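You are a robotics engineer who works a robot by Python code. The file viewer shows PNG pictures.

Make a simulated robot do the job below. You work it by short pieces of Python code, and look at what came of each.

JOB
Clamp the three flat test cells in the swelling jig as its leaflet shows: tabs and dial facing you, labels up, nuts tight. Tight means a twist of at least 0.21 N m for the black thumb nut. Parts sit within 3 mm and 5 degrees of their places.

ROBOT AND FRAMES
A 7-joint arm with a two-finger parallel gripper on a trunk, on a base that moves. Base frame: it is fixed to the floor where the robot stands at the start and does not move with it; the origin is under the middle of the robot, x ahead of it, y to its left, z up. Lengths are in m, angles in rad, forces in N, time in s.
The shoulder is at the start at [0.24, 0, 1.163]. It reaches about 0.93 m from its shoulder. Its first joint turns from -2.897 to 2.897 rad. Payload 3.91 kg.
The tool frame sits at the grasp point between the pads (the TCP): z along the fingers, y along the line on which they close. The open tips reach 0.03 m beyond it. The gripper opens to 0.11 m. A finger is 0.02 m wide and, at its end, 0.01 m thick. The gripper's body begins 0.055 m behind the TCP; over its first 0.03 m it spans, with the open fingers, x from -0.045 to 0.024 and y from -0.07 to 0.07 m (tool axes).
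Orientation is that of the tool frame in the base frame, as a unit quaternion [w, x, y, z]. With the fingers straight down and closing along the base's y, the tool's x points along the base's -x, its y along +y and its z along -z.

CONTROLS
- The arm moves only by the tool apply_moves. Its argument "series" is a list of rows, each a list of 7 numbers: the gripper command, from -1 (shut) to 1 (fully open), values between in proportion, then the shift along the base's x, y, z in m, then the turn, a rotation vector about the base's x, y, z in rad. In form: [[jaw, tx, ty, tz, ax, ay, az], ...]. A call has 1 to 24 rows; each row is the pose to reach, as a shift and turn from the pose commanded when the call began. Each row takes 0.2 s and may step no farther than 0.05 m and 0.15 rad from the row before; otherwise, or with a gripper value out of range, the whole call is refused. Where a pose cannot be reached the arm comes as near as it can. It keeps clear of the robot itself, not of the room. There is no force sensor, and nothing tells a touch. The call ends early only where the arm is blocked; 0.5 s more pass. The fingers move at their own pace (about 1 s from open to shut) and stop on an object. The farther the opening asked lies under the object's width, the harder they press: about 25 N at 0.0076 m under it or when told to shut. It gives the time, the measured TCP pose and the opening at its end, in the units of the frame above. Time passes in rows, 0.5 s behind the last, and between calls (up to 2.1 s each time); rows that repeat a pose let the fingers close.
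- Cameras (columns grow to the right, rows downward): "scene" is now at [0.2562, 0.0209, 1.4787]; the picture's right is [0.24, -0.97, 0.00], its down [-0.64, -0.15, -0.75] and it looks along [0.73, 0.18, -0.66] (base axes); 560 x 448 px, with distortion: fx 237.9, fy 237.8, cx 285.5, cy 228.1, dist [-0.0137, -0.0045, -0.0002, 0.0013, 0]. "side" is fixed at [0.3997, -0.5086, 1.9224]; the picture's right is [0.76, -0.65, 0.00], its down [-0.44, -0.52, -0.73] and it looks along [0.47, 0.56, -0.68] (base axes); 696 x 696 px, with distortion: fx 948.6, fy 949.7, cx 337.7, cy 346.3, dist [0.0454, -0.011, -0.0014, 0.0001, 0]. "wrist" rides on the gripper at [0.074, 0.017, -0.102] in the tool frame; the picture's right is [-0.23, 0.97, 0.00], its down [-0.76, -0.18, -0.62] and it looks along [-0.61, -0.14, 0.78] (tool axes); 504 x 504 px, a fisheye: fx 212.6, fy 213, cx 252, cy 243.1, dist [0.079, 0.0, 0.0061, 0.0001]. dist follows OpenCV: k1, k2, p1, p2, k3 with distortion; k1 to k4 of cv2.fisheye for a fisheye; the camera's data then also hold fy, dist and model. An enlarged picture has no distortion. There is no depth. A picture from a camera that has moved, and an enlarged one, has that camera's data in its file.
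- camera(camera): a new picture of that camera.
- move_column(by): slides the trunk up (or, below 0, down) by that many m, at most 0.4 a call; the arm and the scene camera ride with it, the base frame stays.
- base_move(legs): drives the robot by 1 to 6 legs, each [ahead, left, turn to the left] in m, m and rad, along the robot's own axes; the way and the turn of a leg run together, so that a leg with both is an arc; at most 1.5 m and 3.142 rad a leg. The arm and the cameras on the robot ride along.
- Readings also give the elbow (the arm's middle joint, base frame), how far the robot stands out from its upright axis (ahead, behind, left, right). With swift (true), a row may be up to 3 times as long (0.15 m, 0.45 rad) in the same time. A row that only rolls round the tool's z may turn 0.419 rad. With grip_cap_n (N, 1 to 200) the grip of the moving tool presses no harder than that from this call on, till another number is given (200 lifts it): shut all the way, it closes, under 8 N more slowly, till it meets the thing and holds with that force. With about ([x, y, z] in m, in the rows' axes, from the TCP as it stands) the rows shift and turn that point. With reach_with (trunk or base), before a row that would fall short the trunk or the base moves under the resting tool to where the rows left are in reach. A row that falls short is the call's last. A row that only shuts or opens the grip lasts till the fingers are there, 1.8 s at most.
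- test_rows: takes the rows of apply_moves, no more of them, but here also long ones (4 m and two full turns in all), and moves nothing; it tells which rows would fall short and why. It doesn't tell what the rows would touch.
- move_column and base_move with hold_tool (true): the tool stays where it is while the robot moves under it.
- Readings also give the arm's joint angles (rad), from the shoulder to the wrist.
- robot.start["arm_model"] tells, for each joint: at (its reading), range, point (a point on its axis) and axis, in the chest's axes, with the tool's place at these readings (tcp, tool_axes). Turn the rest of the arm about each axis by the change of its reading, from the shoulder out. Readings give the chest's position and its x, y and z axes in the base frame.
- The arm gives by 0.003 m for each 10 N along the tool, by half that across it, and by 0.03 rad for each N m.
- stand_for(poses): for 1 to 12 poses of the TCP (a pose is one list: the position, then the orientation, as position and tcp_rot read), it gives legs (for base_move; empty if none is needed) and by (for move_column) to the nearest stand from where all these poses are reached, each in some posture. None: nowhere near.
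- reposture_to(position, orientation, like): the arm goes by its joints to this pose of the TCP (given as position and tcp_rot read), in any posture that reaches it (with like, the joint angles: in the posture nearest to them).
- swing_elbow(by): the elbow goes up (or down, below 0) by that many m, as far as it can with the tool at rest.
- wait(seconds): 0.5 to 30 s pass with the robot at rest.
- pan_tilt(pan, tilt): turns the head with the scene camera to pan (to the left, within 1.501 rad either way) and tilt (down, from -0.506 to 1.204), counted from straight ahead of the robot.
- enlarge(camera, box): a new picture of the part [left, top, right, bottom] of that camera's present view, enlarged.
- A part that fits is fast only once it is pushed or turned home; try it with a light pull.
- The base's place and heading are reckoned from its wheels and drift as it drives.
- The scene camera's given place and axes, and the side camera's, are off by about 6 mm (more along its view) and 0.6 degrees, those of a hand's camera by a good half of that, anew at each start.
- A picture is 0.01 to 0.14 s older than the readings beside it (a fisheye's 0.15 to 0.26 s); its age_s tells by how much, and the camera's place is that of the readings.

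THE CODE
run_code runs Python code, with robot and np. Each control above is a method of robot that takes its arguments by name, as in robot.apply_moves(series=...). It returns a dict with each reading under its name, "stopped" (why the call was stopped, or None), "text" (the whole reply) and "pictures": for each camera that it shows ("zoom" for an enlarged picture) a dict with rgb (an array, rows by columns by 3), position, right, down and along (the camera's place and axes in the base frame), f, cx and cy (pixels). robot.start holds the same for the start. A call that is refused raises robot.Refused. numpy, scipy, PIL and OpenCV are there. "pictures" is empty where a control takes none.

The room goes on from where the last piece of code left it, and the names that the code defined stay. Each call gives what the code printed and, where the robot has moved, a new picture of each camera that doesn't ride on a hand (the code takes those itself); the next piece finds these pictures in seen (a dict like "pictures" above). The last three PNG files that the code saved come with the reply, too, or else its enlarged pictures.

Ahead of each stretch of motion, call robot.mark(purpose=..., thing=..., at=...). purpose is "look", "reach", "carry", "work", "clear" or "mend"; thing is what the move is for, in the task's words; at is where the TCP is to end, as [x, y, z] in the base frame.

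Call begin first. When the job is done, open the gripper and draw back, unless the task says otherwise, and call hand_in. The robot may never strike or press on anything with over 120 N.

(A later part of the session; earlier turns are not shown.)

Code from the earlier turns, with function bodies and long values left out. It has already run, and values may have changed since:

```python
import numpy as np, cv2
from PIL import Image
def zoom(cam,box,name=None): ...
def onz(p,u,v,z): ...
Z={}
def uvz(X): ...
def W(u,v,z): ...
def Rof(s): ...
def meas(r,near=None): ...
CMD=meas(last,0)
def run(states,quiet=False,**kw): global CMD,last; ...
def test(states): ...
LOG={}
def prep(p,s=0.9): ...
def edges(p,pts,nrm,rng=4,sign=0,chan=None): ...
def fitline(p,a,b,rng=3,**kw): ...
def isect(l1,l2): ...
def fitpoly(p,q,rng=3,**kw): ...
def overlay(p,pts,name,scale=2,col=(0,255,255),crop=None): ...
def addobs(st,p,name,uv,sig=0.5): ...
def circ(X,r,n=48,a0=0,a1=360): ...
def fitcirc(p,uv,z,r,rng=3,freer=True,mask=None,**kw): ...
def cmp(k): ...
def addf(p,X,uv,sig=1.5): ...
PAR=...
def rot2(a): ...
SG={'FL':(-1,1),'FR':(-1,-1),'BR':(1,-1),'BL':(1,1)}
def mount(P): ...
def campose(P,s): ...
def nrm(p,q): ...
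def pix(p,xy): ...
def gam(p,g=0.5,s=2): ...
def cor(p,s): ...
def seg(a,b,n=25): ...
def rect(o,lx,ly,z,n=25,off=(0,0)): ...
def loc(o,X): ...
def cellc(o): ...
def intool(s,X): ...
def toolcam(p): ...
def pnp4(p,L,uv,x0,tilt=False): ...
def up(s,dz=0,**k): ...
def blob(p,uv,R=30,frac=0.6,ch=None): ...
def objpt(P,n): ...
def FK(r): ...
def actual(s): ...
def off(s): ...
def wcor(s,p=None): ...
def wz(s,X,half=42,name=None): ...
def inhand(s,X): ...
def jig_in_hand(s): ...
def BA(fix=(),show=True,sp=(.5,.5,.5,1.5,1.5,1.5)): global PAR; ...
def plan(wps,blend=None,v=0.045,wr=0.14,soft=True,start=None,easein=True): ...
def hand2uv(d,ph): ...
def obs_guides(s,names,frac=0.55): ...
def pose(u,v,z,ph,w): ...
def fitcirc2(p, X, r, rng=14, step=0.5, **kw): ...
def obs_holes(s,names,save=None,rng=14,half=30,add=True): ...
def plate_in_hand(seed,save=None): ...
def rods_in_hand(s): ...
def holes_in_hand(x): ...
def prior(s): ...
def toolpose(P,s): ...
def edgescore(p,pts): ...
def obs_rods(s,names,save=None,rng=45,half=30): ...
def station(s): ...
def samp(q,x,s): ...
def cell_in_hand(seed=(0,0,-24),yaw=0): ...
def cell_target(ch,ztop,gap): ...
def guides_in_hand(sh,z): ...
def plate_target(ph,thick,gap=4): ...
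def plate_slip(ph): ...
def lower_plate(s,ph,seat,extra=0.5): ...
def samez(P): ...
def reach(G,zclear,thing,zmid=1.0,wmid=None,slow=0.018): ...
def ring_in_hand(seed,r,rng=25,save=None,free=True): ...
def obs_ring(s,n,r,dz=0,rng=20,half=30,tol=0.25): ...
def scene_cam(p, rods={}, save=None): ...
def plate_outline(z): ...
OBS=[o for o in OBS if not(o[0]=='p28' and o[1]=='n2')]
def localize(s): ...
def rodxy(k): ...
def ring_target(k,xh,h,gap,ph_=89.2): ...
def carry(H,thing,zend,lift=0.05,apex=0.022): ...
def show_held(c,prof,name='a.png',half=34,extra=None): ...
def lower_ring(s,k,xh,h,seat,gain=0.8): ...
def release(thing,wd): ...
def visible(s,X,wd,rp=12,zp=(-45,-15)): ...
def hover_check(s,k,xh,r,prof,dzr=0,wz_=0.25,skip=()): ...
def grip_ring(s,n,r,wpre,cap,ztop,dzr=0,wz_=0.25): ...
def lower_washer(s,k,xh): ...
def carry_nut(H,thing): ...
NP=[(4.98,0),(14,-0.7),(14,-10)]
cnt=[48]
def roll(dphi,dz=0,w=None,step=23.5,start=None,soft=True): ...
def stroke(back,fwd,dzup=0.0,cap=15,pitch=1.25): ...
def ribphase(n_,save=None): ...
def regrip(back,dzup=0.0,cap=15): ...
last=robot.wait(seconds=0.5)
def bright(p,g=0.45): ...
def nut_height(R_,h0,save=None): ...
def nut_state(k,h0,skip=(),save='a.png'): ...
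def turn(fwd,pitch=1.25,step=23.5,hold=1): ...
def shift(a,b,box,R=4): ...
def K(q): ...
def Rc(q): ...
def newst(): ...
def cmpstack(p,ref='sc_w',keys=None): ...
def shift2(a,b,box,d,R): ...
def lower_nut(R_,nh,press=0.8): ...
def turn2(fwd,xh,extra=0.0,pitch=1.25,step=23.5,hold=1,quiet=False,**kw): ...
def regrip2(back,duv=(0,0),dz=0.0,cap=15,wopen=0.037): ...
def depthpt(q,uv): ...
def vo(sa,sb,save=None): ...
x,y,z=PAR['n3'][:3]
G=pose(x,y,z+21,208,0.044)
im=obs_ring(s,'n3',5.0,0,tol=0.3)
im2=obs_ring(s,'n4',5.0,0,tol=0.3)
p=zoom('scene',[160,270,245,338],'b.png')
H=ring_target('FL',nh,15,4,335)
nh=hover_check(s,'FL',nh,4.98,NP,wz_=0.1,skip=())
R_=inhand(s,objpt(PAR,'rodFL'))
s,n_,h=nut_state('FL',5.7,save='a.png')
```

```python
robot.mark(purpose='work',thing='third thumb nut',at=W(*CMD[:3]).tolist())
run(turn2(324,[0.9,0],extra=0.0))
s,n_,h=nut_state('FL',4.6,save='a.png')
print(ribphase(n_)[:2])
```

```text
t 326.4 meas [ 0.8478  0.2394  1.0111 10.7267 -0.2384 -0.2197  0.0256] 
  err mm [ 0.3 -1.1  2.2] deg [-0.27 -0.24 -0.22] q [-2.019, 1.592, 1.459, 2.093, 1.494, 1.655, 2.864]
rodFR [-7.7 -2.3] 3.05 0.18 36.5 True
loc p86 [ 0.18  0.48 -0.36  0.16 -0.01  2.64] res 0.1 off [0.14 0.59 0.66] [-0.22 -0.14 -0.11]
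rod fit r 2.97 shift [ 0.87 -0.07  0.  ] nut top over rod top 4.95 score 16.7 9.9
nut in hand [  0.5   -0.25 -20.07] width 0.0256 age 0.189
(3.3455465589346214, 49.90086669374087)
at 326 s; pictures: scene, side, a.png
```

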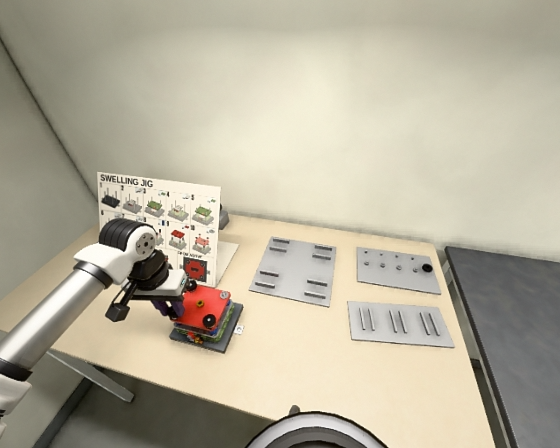

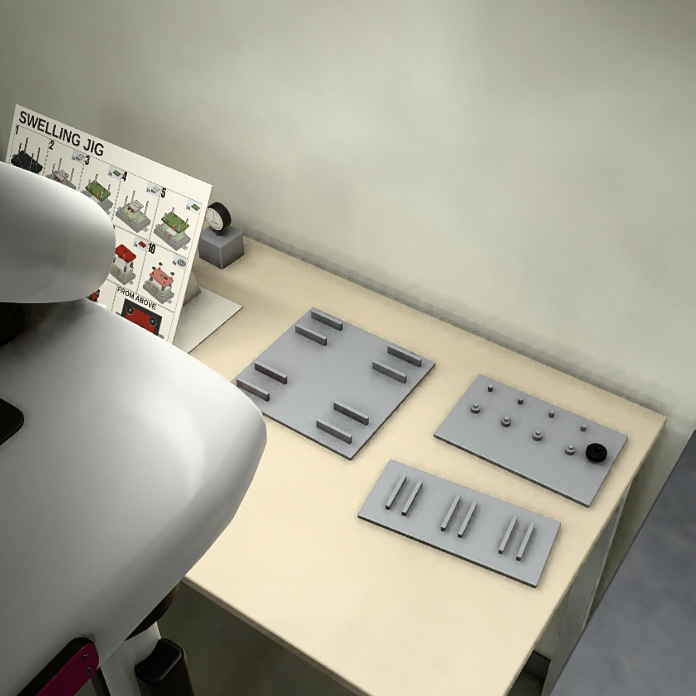

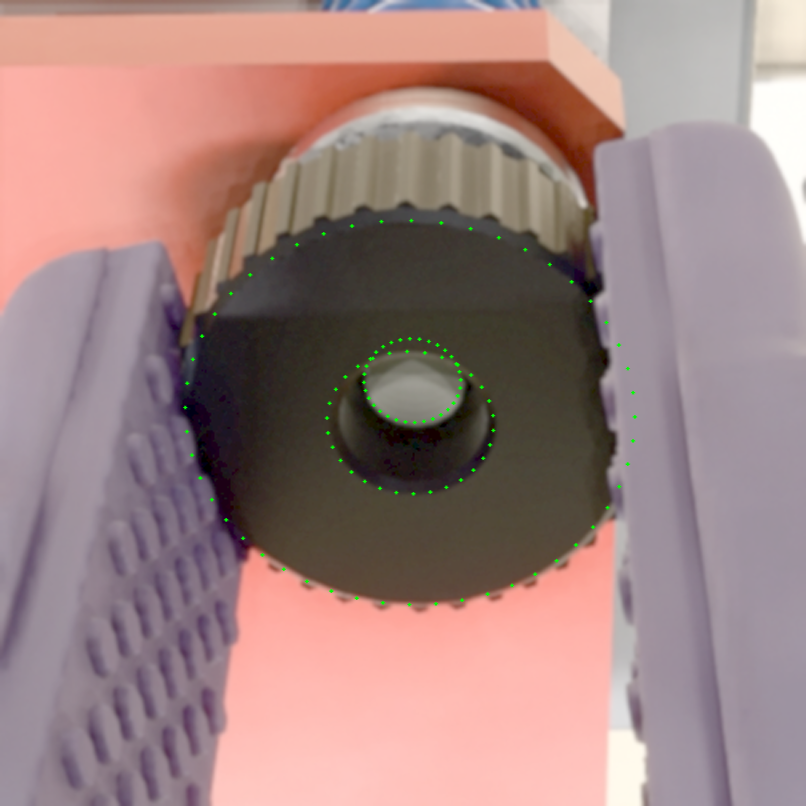

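```python
def stroke(k,h0,n_,back=315,fwd=315,cap=15,zt=-20.4,save='a.png',step=23.5):
    duv=hand2uv(n_,CMD[3])[:2]*0.6;dz=float(np.clip((n_[2]-zt)*0.6,-1,1))
    regrip2(back,duv,dz,cap=cap)
    run(turn2(fwd,[0,0],step=step))
    s,n_,h=nut_state(k,h0,save=save)
    print('   phase',np.round(ribphase(n_)[:2],2));return s,n_,h
for h0 in (3.5,2.4,1.3):
    s,n_,h=stroke('FL',h0,n_)
    if abs(h-h0)>0.5: print('unexpected');break
```

```text
regrip width 0.0256 q7 -2.604
t 335.3 meas [ 0.8466  0.2395  1.0082 10.9499  0.      0.      0.0252] 
  err mm [-1.3 -0.9  0.1] deg [-0.05  0.    0.  ] q [-2.021, 1.597, 1.468, 2.096, 1.496, 1.648, 2.859]
rodFR [-7.2  1.3] 3.06 0.14 39.4 True
loc p87 [ 0.01  0.41 -0.56  0.19  0.03  1.05] res 0.1 off [-1.34  0.54 -1.17] [-0.06  0.    0.08]
rod fit r 3.07 shift [0.02 0.25 0.  ] nut top over rod top 3.45 score 17.9 10.3
nut in hand [  0.87  -0.09 -18.84] width 0.0252 age 0.164
   phase [-2.67 58.71]
regrip width 0.0259 q7 -2.611
t 343.8 meas [ 0.8473  0.2407  1.0077 10.8383 -0.1099  0.119   0.0259] 
  err mm [-1.   0.3 -0.2] deg [-0.16 -0.11  0.12] q [-2.016, 1.581, 1.461, 2.093, 1.504, 1.663, 2.857]
rodFR [-15.   -1.2] 3.07 0.11 38.4 True
loc p88 [ 0.2   0.9  -0.92  0.35  0.03  3.72] res 0.1 off [-0.55  0.75 -0.95] [ 0.12 -0.13  0.13]
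rod fit r 3.09 shift [ 0.57  0.17 -0.  ] nut top over rod top 2.35 score 18.3 11.9
nut in hand [  0.11  -0.12 -20.01] width 0.0259 age 0.173
   phase [ 2.32 56.93]
regrip width 0.0259 q7 -2.608
t 352.3 meas [ 0.8469  0.2413  1.0062 10.9499  0.0044  0.1145  0.0259] 
  err mm [-1.6  0.9 -0.8] deg [-0.05  0.    0.11] q [-2.016, 1.595, 1.466, 2.093, 1.496, 1.651, 2.855]
rodFR [-6.8  0.4] 3.04 0.17 37.0 True
loc p89 [ 0.05  0.39 -0.47  0.16  0.02  1.3 ] res 0.1 off [-0.33  0.25 -1.79] [ 0.07 -0.05  0.09]
rod fit r 3.1 shift [ 0.03 -0.28 -0.  ] nut top over rod top 1.25 score 17.8 10.9
nut in hand [ -0.64   0.01 -19.41] width 0.0259 age 0.182
   phase [-2.75 52.98]
at 352 s; pictures: scene, side, a.png
```

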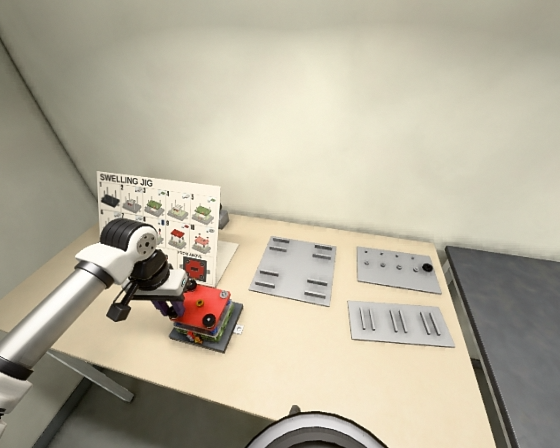

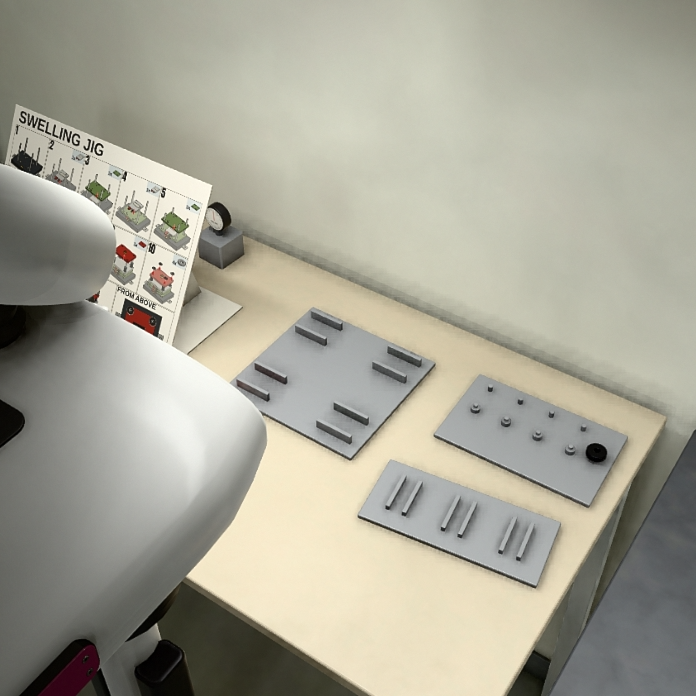

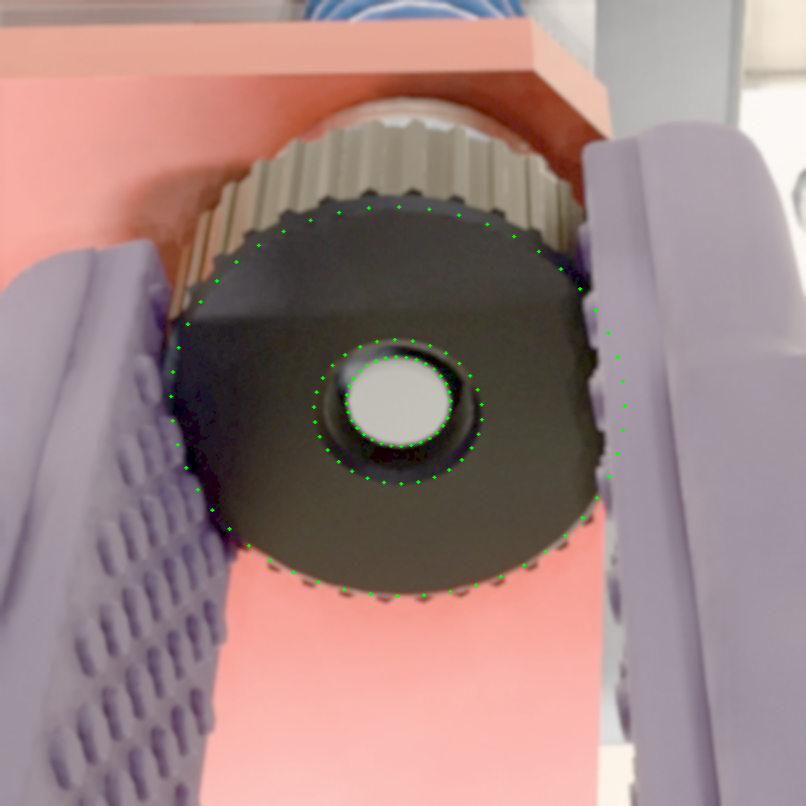

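```python
s,n_,h=stroke('FL',0.4,n_,cap=25,step=21)
vo('p89',s)
```

```text
regrip width 0.0252 q7 -2.611
t 361.0 meas [ 0.8479  0.2408  1.0053 10.9499 -0.1145  0.0044  0.0252] 
  err mm [-0.2  0.5 -1.2] deg [-0.05 -0.11  0.  ] q [-2.018, 1.59, 1.468, 2.093, 1.501, 1.649, 2.857]
rodFR [-1.4 -3.9] 3.03 0.18 38.9 True
loc p90 [ 0.19  0.12  0.17 -0.03 -0.04  1.93] res 0.0 off [-0.04  0.61 -1.1 ] [ 0.13 -0.1  -0.07]
rod fit r 3.13 shift [ 0.48 -0.06 -0.  ] nut top over rod top 0.25 score 17.5 11.4
nut in hand [ -0.22  -0.05 -20.6 ] width 0.0252 age 0.175
   phase [ 1.99 56.36]
p89 p90 n 100 res 0.06 shift [-0.13 -0.05 -0.35] tilt [-0.09 -0.14] yaw lag 0.206 +- 0.006
at 361 s; pictures: scene, side, a.png
```

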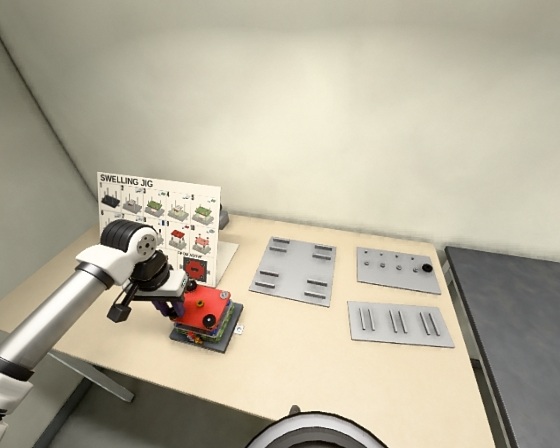

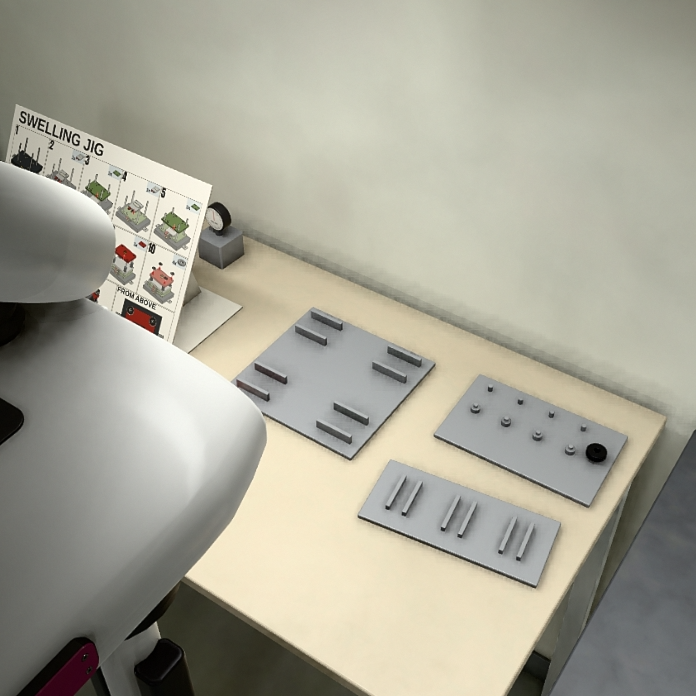

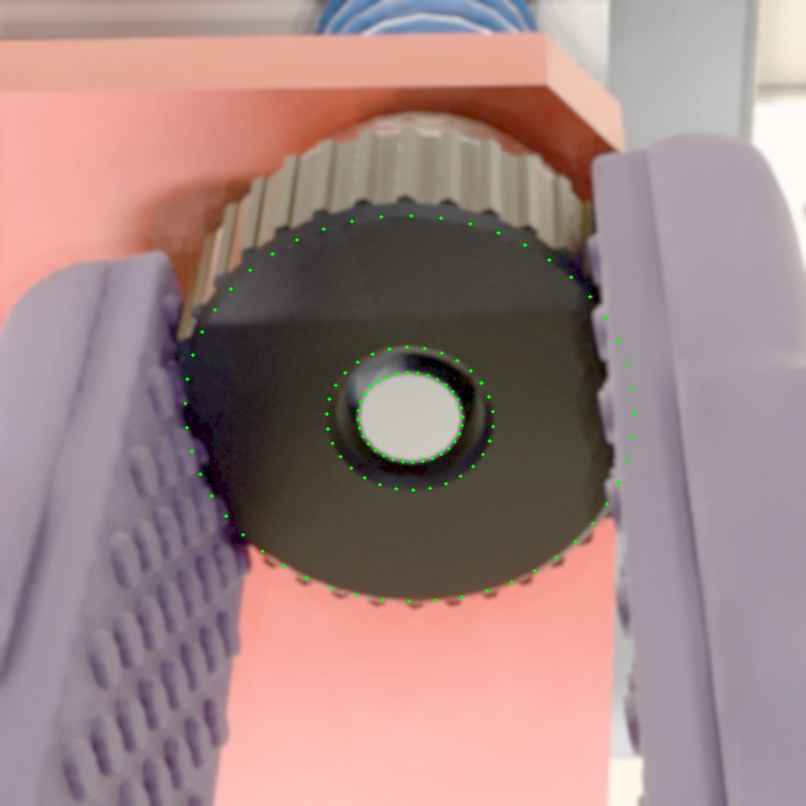

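```python
s,n_,h=stroke('FL',-0.1,n_,back=270,fwd=139,cap=25,step=18)
```

```text
regrip width 0.025 q7 -1.838
t 367.6 meas [  0.8476   0.2405   1.0049 142.3398   0.1025  -0.0512   0.0252] 
  err mm [-0.3  0.3 -1. ] deg [ 0.34  0.1  -0.05] q [-2.025, 1.651, 1.499, 2.096, 1.466, 1.592, 0.569]
rodFR [8.  8.7] 3.03 0.13 62.2 True
rodBL [ 4.8 -4.6] 3.02 0.14 46.1 True
loc p91 [ 0.22  0.13 -0.22  0.12 -0.04  8.95] res 0.1 off [-0.62  0.5  -1.05] [ 0.84  0.04 -0.04]
rod fit r 3.09 shift [-0.01 -0.04  0.  ] nut top over rod top -0.2 score 14.5 10.6
nut in hand [ -0.04  -0.05 -20.5 ] width 0.0252 age 0.173
   phase [  2.79 101.26]
at 368 s; pictures: scene, side, a.png
```

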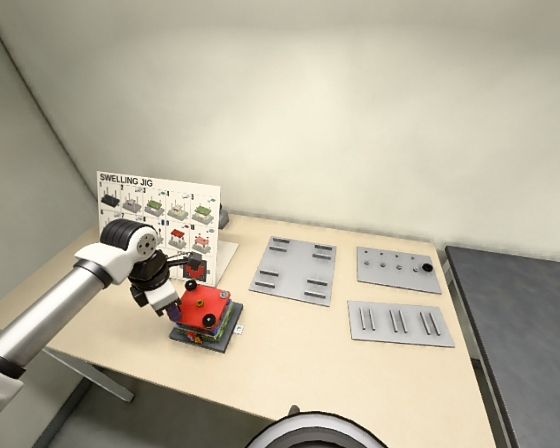

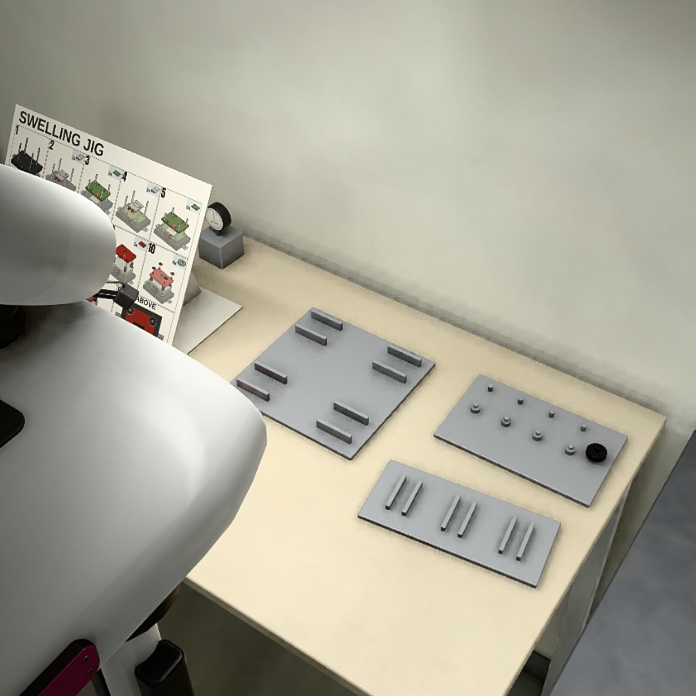

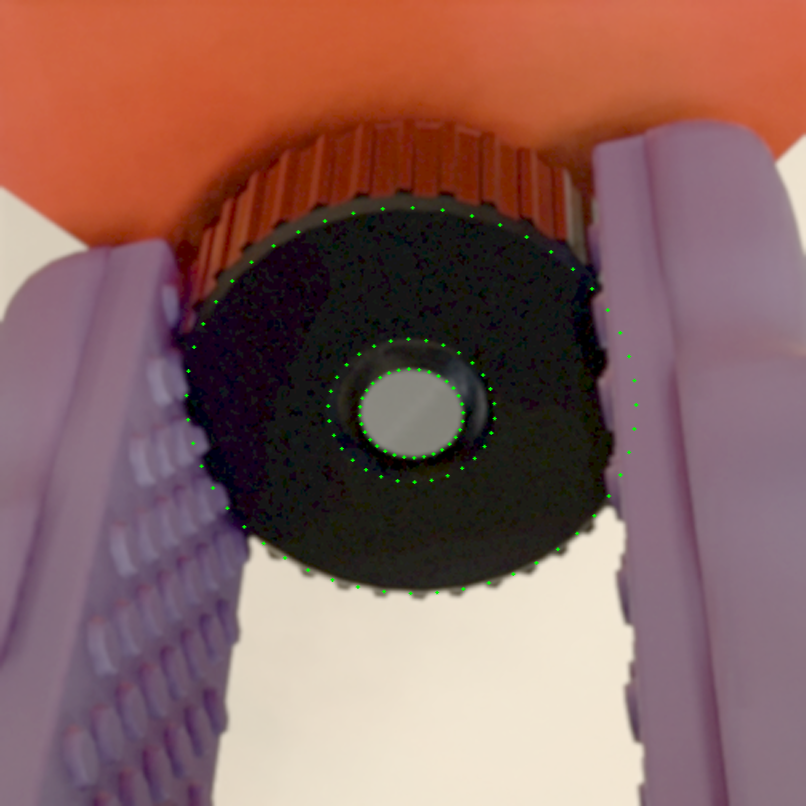

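```python
ph0=ribphase(n_)[0];f0=meas(last,CMD[3])[3]
run(turn2(97,[0,0],step=18,pitch=0.5))
s,n_,h=nut_state('FL',-0.3,save='a.png')
print(ribphase(n_)[:2],'unmoved nut would read',(ph0+f0-meas(last,CMD[3])[3]+5)%10-5)
```

```text
t 369.5 meas [ 0.8476  0.2401  1.0053 45.0139 -0.0815 -0.1401  0.0259] 
  err mm [-0.3 -0.1 -0.5] deg [ 0.01 -0.08 -0.14] q [-2.021, 1.604, 1.473, 2.093, 1.491, 1.637, 2.267]
rodFR [-0.  -0.5] 3.03 0.16 48.0 True
rodBR [ 30.9 -39.8] 2.79 0.22 6.6 True
loc p92 [ -4.53   4.48  11.64   0.22  -8.38 -29.87] res 4.8 off [-3.78  6.37 10.82] [-1.75 -0.25 -0.56]
rod fit r 3.0 shift [ 0.93  0.28 -0.  ] nut top over rod top 1.05 score 5.5 4.7
nut in hand [ -0.89  -5.87 -31.03] width 0.0259 age 0.167
(-2.9684917297310496, 0.5008737903131886) unmoved nut would read 0.11440615501959428
at 370 s; pictures: scene, side, a.png
```

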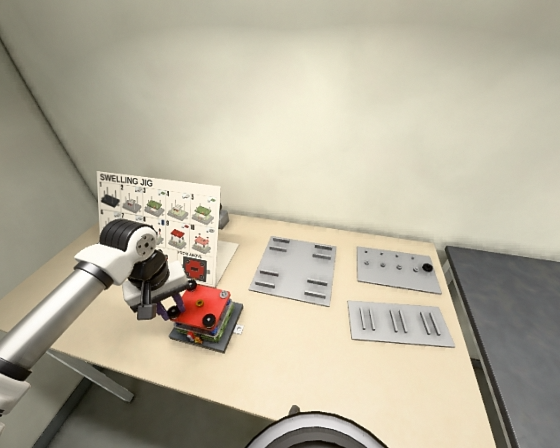

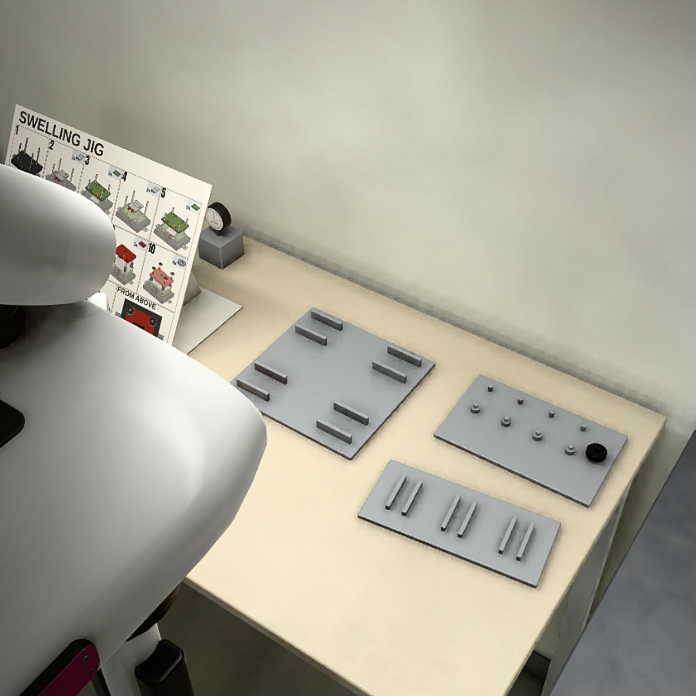

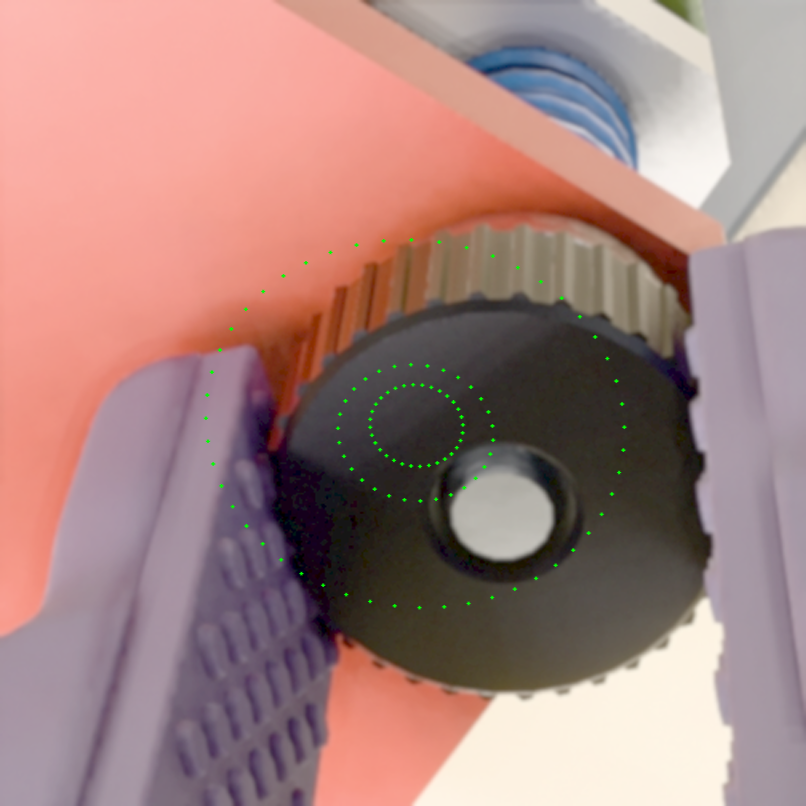

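```python
OBS[:]=[o for o in OBS if o[0]!='p92']
s,n_,h=nut_state('FL',-0.3,skip=('BR',),save='a.png')
print(ribphase(n_)[:2],'unmoved nut would read',(ph0+f0-meas(last,CMD[3])[3]+5)%10-5)
# finger gap from the picture, for the pads' place on the nut
print([ (k,LOG[k]['r']['gripper_width']) for k in ['p76','p77','p78','p80','p81','p82','p90','p91',s]])
```

```text
rodFR [-0.  -0.5] 3.03 0.16 47.6 True
loc p93 [ 0.02  0.02  0.01 -0.   -0.    0.23] res 0.0 off [-0.58  0.86 -0.81] [-0.03 -0.12 -0.1 ]
rod fit r 3.11 shift [0.17 0.05 0.  ] nut top over rod top -0.35 score 18.2 10.6
nut in hand [ -0.07  -0.15 -20.75] width 0.0259 age 0.167
(-3.195161798371255, 85.8155293628178) unmoved nut would read 0.11440615501959428
[('p76', 0.0259), ('p77', 0.0254), ('p78', 0.0262), ('p80', 0.0251), ('p81', 0.0251), ('p82', 0.0257), ('p90', 0.0252), ('p91', 0.0252), ('p93', 0.0259)]
at 370 s; pictures: a.png
```

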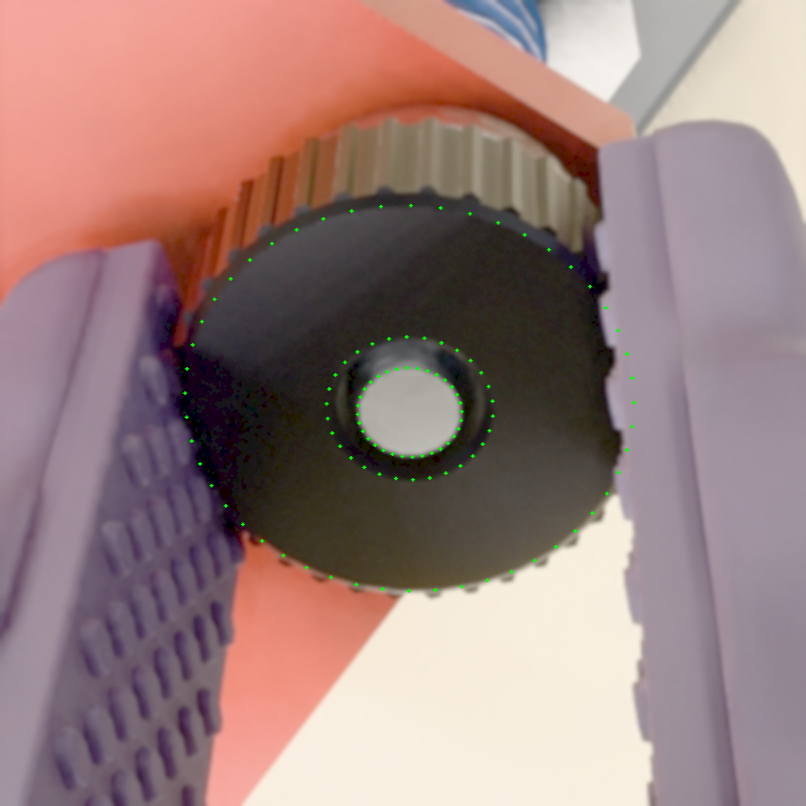

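```python
x,y,z=PAR['n4'][:3];print(PAR['n4'])
G=pose(x,y,z+21,195,0.044)
try: test([up(CMD,z=1.045),up(G,z=1.0),G])
except Exception as e: print(e)
```

```text
[1191.8624 -403.6703  901.3527]
3 every row is in reach
at 370 s; pictures: scene, side
```

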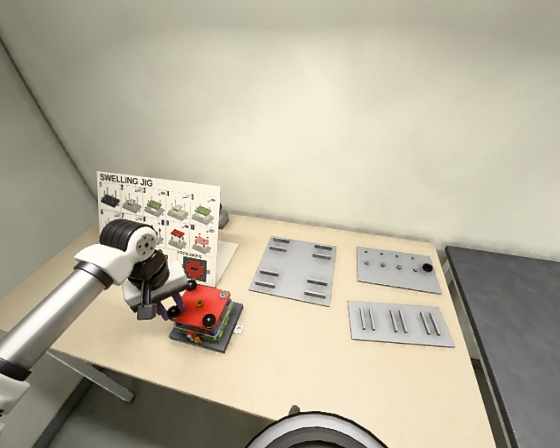

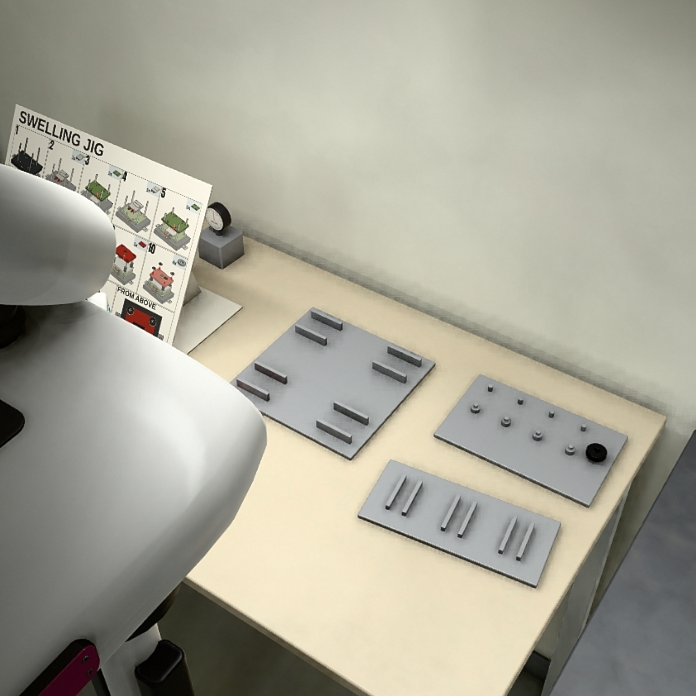

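```python
print([np.round(PAR[k],1) for k in ['s1','s2','s3','s4','w4']])
sd=cor(seen['side'],'side')
for px,zz in [((583.5,427),0.895),((570.5,448),0.897)]: print(np.round(uvz(onz(sd,*px,zz))*1e3,1))
G=pose(x,y,z+21,145,0.043)
release('third thumb nut',0.040)
reach(G,1.045,'fourth thumb nut')
s=newst()
im=obs_ring(s,'n4',5.0,0,tol=0.3);Image.fromarray(im).save('a.png')
localize(s);print(inhand(s,objpt(PAR,'n4')))
p=zoom('scene',[160,270,245,338],'b.png');Z['sc_n3']=p;cmpstack(p)
```

```text
[array([1142.2, -276.2,  910.9]), array([1137.1, -358.7,  910.7]), array([1235.8, -291.4,  910.9]), array([1227.5, -341.6,  910.9]), array([1181.6, -369.5,  898.2])]
[1228.6 -369.2  895. ]
[1178.8 -370.3  897. ]
rows 22
t 375.0 meas [  1.1913  -0.4041   0.9232 144.7898  -0.3052  -0.1092   0.0427] 
  err mm [-0.6  0.2 -0.3] deg [-0.21 -0.31 -0.11] q [-0.049, 1.621, 1.791, 1.047, 1.412, 1.405, -0.379]
n4 [-1.79  0.78  0.  ] 5.01 0.09 True
loc p94 [ 1.25  0.18 -1.27  0.02 -0.16  0.  ] res 0.3 off [ 0.19  0.83 -1.81] [-0.15 -0.18  0.11]
[  0.0254   0.2203 -20.2895]
clamp [0. 0.]
rodFR [-0.2  0.3]; rodFL [6.1 5.7]; rodBR [-0.6  2.5]; boss [-2.2  4.1]; cornFR [-2.3  5.6]; cornFL [-1.4  3.8]; cornBR [-2.1  2.9]; wFR [-6.1  3. ]; wFL [-6.1 -6.1]; wBR [-1.7  3.1]; greyFR [-0.7  3.3]; greyBR [-1.7 -0.2]; greenR [-2.  5.]; greenFL [0.5 3.9]; tab [0.3 3.5]; greyFL [-0.5  3.8];
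at 375 s; pictures: scene, side, a.png, b.png
```

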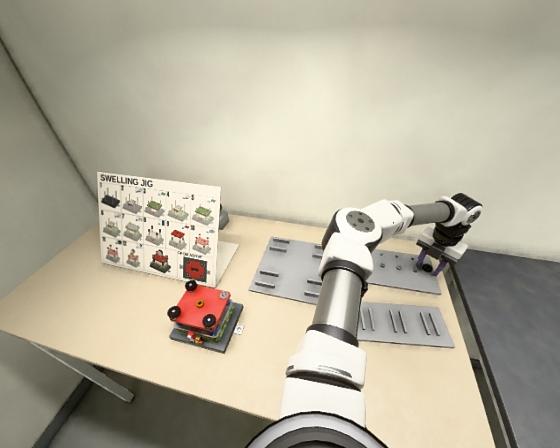

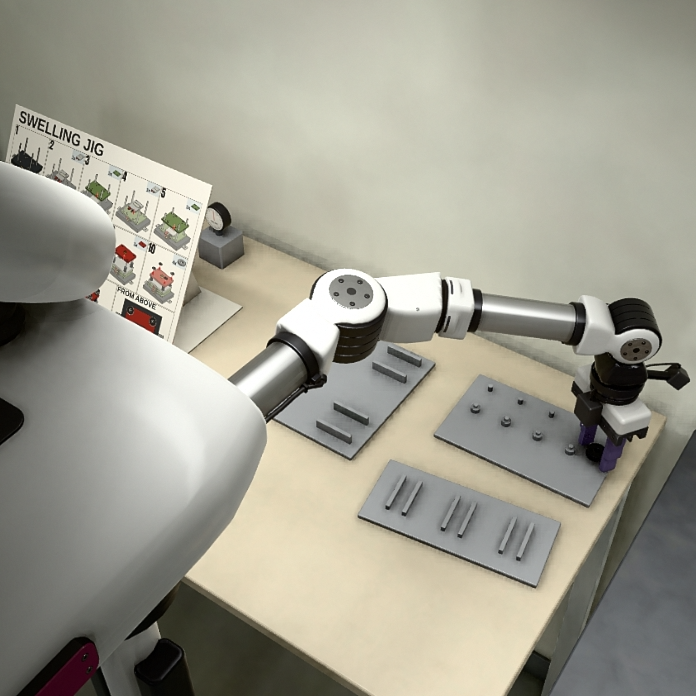

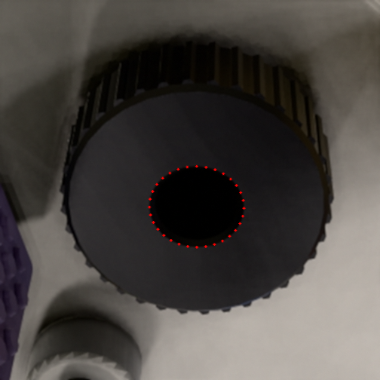

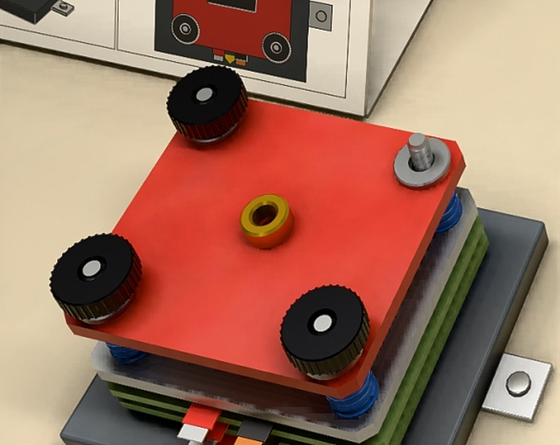

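```python
nh=grip_ring(s,'n4',4.98,0.038,15,-20.6,wz_=0.2);print(nh,last['gripper_width'])
assert 0.024<last['gripper_width']<0.029
H=ring_target('BR',nh,15,4,317);print(H)
carry_nut(H,'fourth thumb nut')
cnt[0]+=1;s='p%d'%cnt[0]
nh=hover_check(s,'BR',nh,4.98,NP,wz_=0.1,skip=())
```

```text
t 376.6 meas [  1.1913  -0.4039   0.9231 144.7898  -0.2072   0.098    0.0263] 
  err mm [-0.4  0.5 -0.4] deg [-0.21 -0.21  0.1 ] q [-0.049, 1.621, 1.791, 1.047, 1.414, 1.405, -0.38]
ring: at seed z [  0.04  -0.06 -20.29] r 4.96 by size [  0.31  -0.14 -20.75] fit 0.11
[  0.0919  -0.0737 -20.3807] 0.0263
[  0.9224   0.1489   1.0248 317.       0.       0.       0.    ]
rows 23
t 381.5 meas [  0.9219   0.1483   1.0236 317.1942   0.1114   0.2002   0.0262] 
  err mm [-0.5 -0.6 -1.2] deg [0.19 0.11 0.2 ] q [-1.775, 1.874, 1.566, 2.138, 1.311, 1.417, -2.751]
p95 fk [-0.6  0.6 -0.9] [1.8 2.9 3.2] | tcp [-0.5 -0.6 -1.2] [2.  3.5 3.4] | cam [ 0.4  2.3 -0.7] [2.4 3.6 4.1] |
rodFR [-2.2 -1. ] 3.02 0.16 60.5 True
rodBL [-1.  -8.8] 3.03 0.14 58.3 True
loc p95 [ 0.32 -0.29 -0.07  0.17 -0.21 -3.6 ] res 1.2 off [-0.33  0.28 -0.97] [-0.02  0.11  0.15]
ring: at seed z [  0.13  -0.08 -20.38] r 5.01 by size [ -0.23   0.03 -19.78] fit 0.09
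rod in hand [ -0.1864   0.2806 -39.2097] part [  0.0969  -0.0695 -20.3202]
at 382 s; pictures: scene, side, c.png, a.png
```

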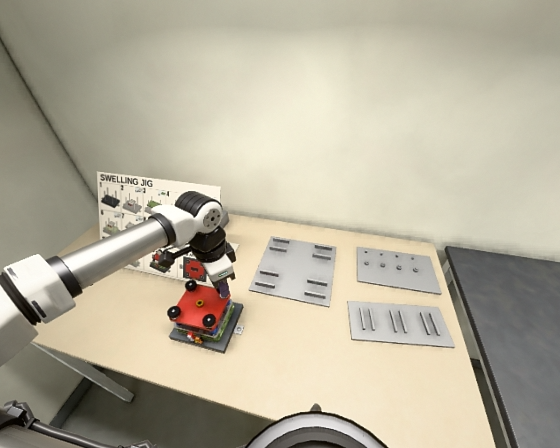

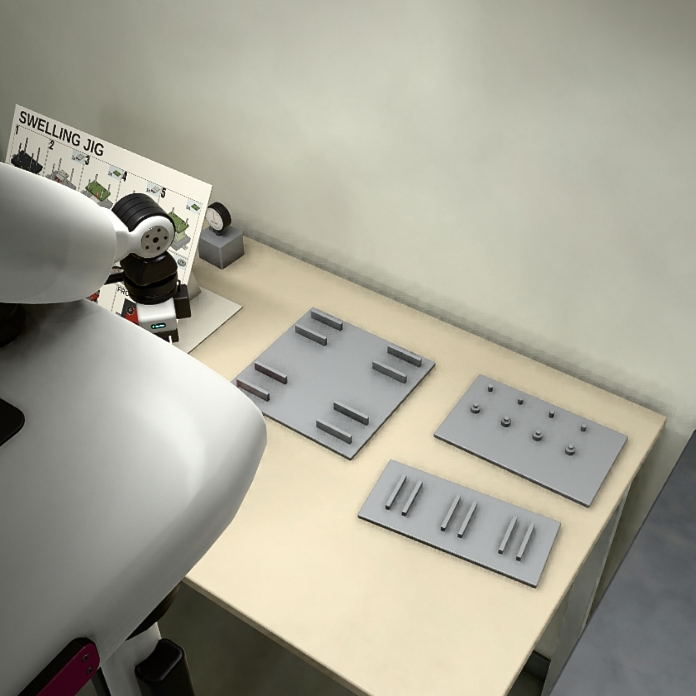

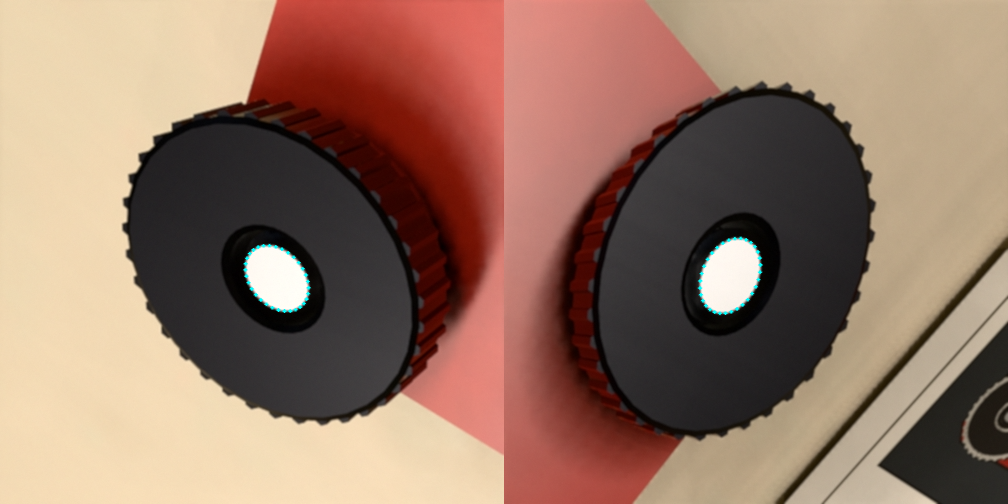

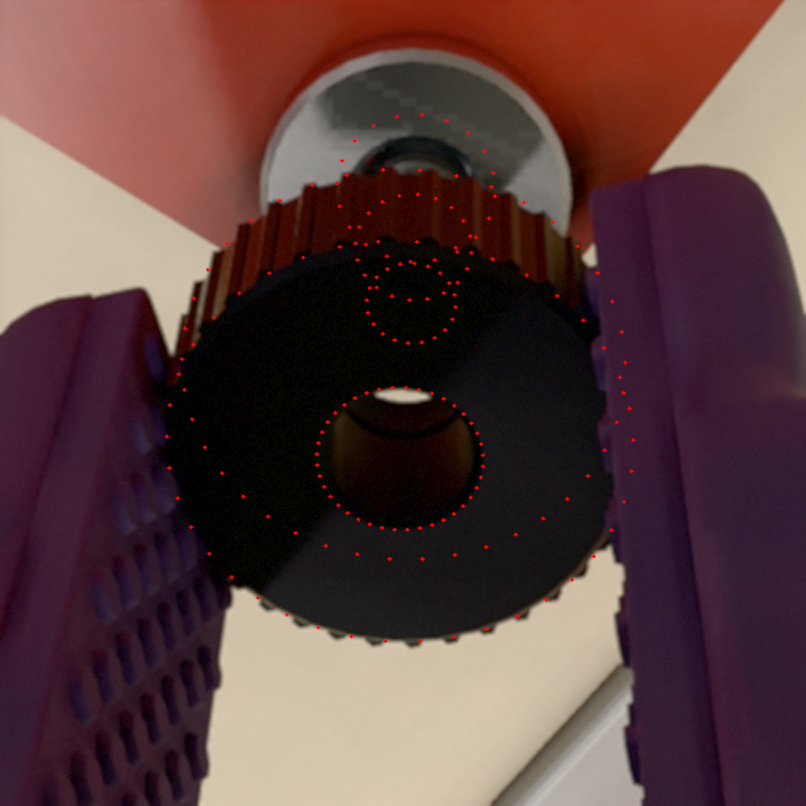

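```python
R_=inhand(s,objpt(PAR,'rodBR'))
lower_nut(R_,nh,press=1.2)
s,n_,h=nut_state('BR',5.7,save='b.png')
print(inhand(s,objpt(PAR,'rodBR')),ribphase(n_)[:2])
if 5.2<h<6.6:
    robot.mark(purpose='work',thing='fourth thumb nut',at=W(*CMD[:3]).tolist())
    run(turn2(324,[0.1,0],extra=0.3))
    s,n_,h=nut_state('BR',4.6,save='a.png')
    print(ribphase(n_)[:2])
```

```text
t 382.6 meas [  0.9222   0.1496   1.0114 317.0557   0.0117   0.256    0.0261] 
  err mm [-0.2  0.3  1. ] deg [0.06 0.01 0.26] q [-1.768, 1.861, 1.595, 2.142, 1.339, 1.398, -2.756]
rodFR [6.3 2.6] 3.03 0.15 56.7 True
rodBL [9.3 1.3] 3.03 0.18 53.8 True
loc p96 [-0.58 -0.5  -0.45 -0.19  0.07 -0.18] res 0.1 off [-0.41  0.25  0.26] [0.06 0.15 0.08]
rod fit r 3.0 shift [ 0.12 -0.06 -0.  ] nut top over rod top 5.55 score 19.3 11.7
nut in hand [  0.14  -0.04 -20.5 ] width 0.0261 age 0.164
[  0.0225   0.0275 -26.0548] (2.6318895259617916, 98.87748555787151)
t 386.1 meas [ 0.9225  0.1492  1.0086 -7.3757 -0.0897  0.1349  0.0257] 
  err mm [ 0.1 -0.1 -0.4] deg [-0.38 -0.09  0.13] q [-1.754, 1.574, 1.447, 2.143, 1.499, 1.674, 2.866]
rodFL [2.5 9.8] 3.1 0.15 54.5 True
rodFR [12.3  3.1] 3.01 0.19 52.3 True
rodBL [-5.5 19.4] 3.02 0.15 33.5 True
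loc p97 [-0.61  0.22  0.09 -0.11  0.25 16.24] res 0.3 off [-0.33  0.4  -0.04] [ 0.43 -0.07  0.1 ]
rod fit r 3.0 shift [ 0.06 -0.08  0.  ] nut top over rod top 4.4 score 15.6 9.7
nut in hand [  0.05  -0.07 -19.92] width 0.0257 age 0.187
(-1.516163775161347, 79.97821648864333)
at 386 s; pictures: scene, side, b.png, a.png
```

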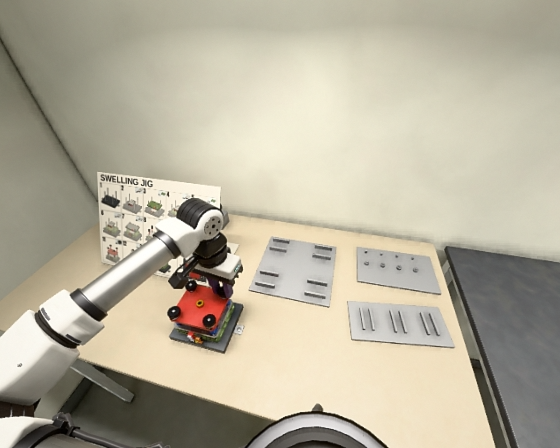

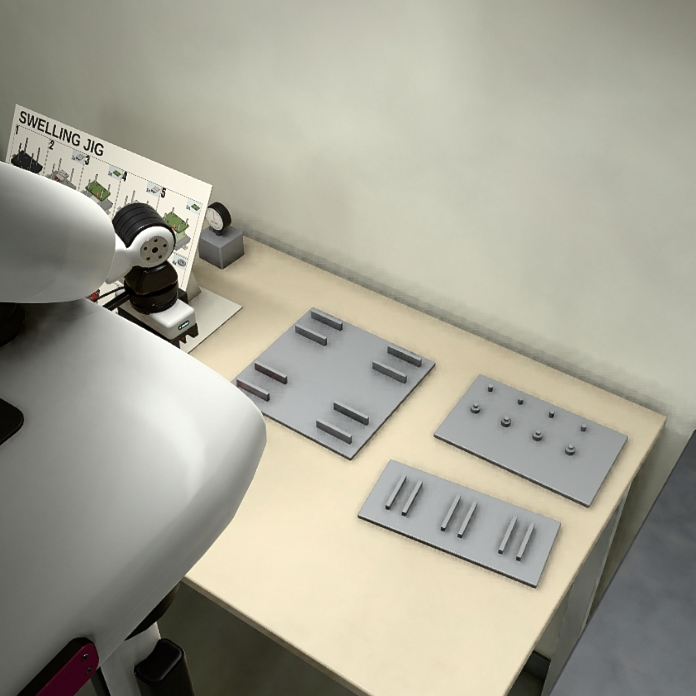

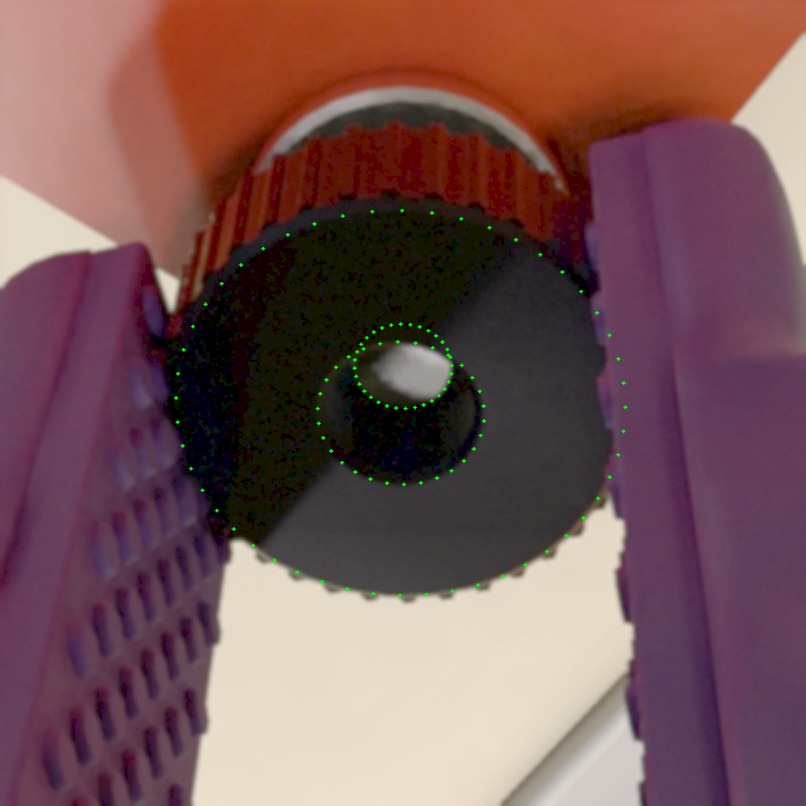

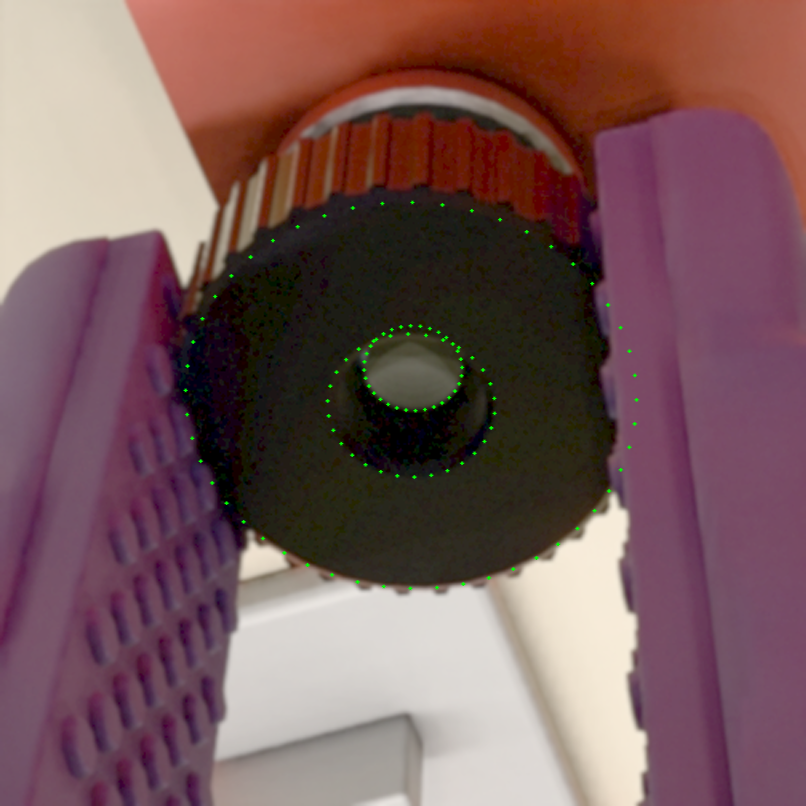

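```python
for h0 in (3.35,2.25,1.15):
    s,n_,h=stroke('BR',h0,n_)
    if abs(h-h0)>0.5: print('unexpected');break
```

```text
regrip width 0.0257 q7 -2.602
t 394.8 meas [ 0.9215  0.1495  1.0082 -7.3757  0.0226  0.1123  0.0257] 
  err mm [-1.   0.3  0.1] deg [-0.38  0.02  0.11] q [-1.756, 1.576, 1.454, 2.143, 1.497, 1.67, 2.866]
rodFL [4.4 8.1] 3.05 0.14 62.7 True
rodFR [ 0.9 -1.9] 3.02 0.17 52.6 True
rodBL [-3.8 10.9] 3.03 0.15 30.2 True
loc p98 [-0.09  0.49 -0.46  0.24 -0.46 10.13] res 0.4 off [-0.87  0.63 -0.86] [ 0.19 -0.22  0.3 ]
rod fit r 3.04 shift [ 0.09 -0.03 -0.  ] nut top over rod top 3.4 score 15.7 9.8
nut in hand [  0.68  -0.08 -19.3 ] width 0.0257 age 0.163
   phase [ 3.02 89.8 ]
regrip width 0.0257 q7 -2.604
t 404.1 meas [ 0.9222  0.15    1.007  -7.0246 -0.0902  0.1347  0.0257] 
  err mm [-0.6  0.9 -0.7] deg [-0.02 -0.09  0.13] q [-1.756, 1.567, 1.45, 2.147, 1.506, 1.674, 2.859]
rodFR [-9.7  3.2] 3.02 0.19 55.9 True
rodBL [-8.2  5.4] 3.03 0.18 34.2 True
loc p99 [-0.18  0.92 -0.38  0.12 -0.04  1.77] res 0.1 off [-0.83  0.56 -1.75] [-0.07 -0.1   0.03]
rod fit r 3.07 shift [ 0.02 -0.06  0.  ] nut top over rod top 2.3 score 15.2 10.5
nut in hand [  0.06  -0.06 -19.08] width 0.0257 age 0.17
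   phase [-2.12 80.74]
regrip width 0.0257 q7 -2.611
t 413.1 meas [ 0.9226  0.1488  1.0078 -7.1389  0.1572  0.2025  0.0257] 
  err mm [-0.2 -0.2  0.4] deg [-0.14  0.16  0.2 ] q [-1.752, 1.569, 1.449, 2.143, 1.506, 1.679, 2.857]
rodFL [2.6 5.1] 3.11 0.17 57.4 True
rodFR [7.7 3.6] 3.02 0.18 56.0 True
rodBL [ 0.4 12.9] 3.04 0.15 36.4 True
loc p100 [-0.46 -0.05 -0.35 -0.23  0.07  8.35] res 0.3 off [-0.77  0.51 -0.37] [0.43 0.09 0.26]
rod fit r 3.1 shift [-0.09 -0.05 -0.  ] nut top over rod top 1.25 score 14.5 10.7
nut in hand [ -0.06  -0.03 -21.2 ] width 0.0257 age 0.178
   phase [ 2.36 79.5 ]
at 413 s; pictures: scene, side, a.png
```

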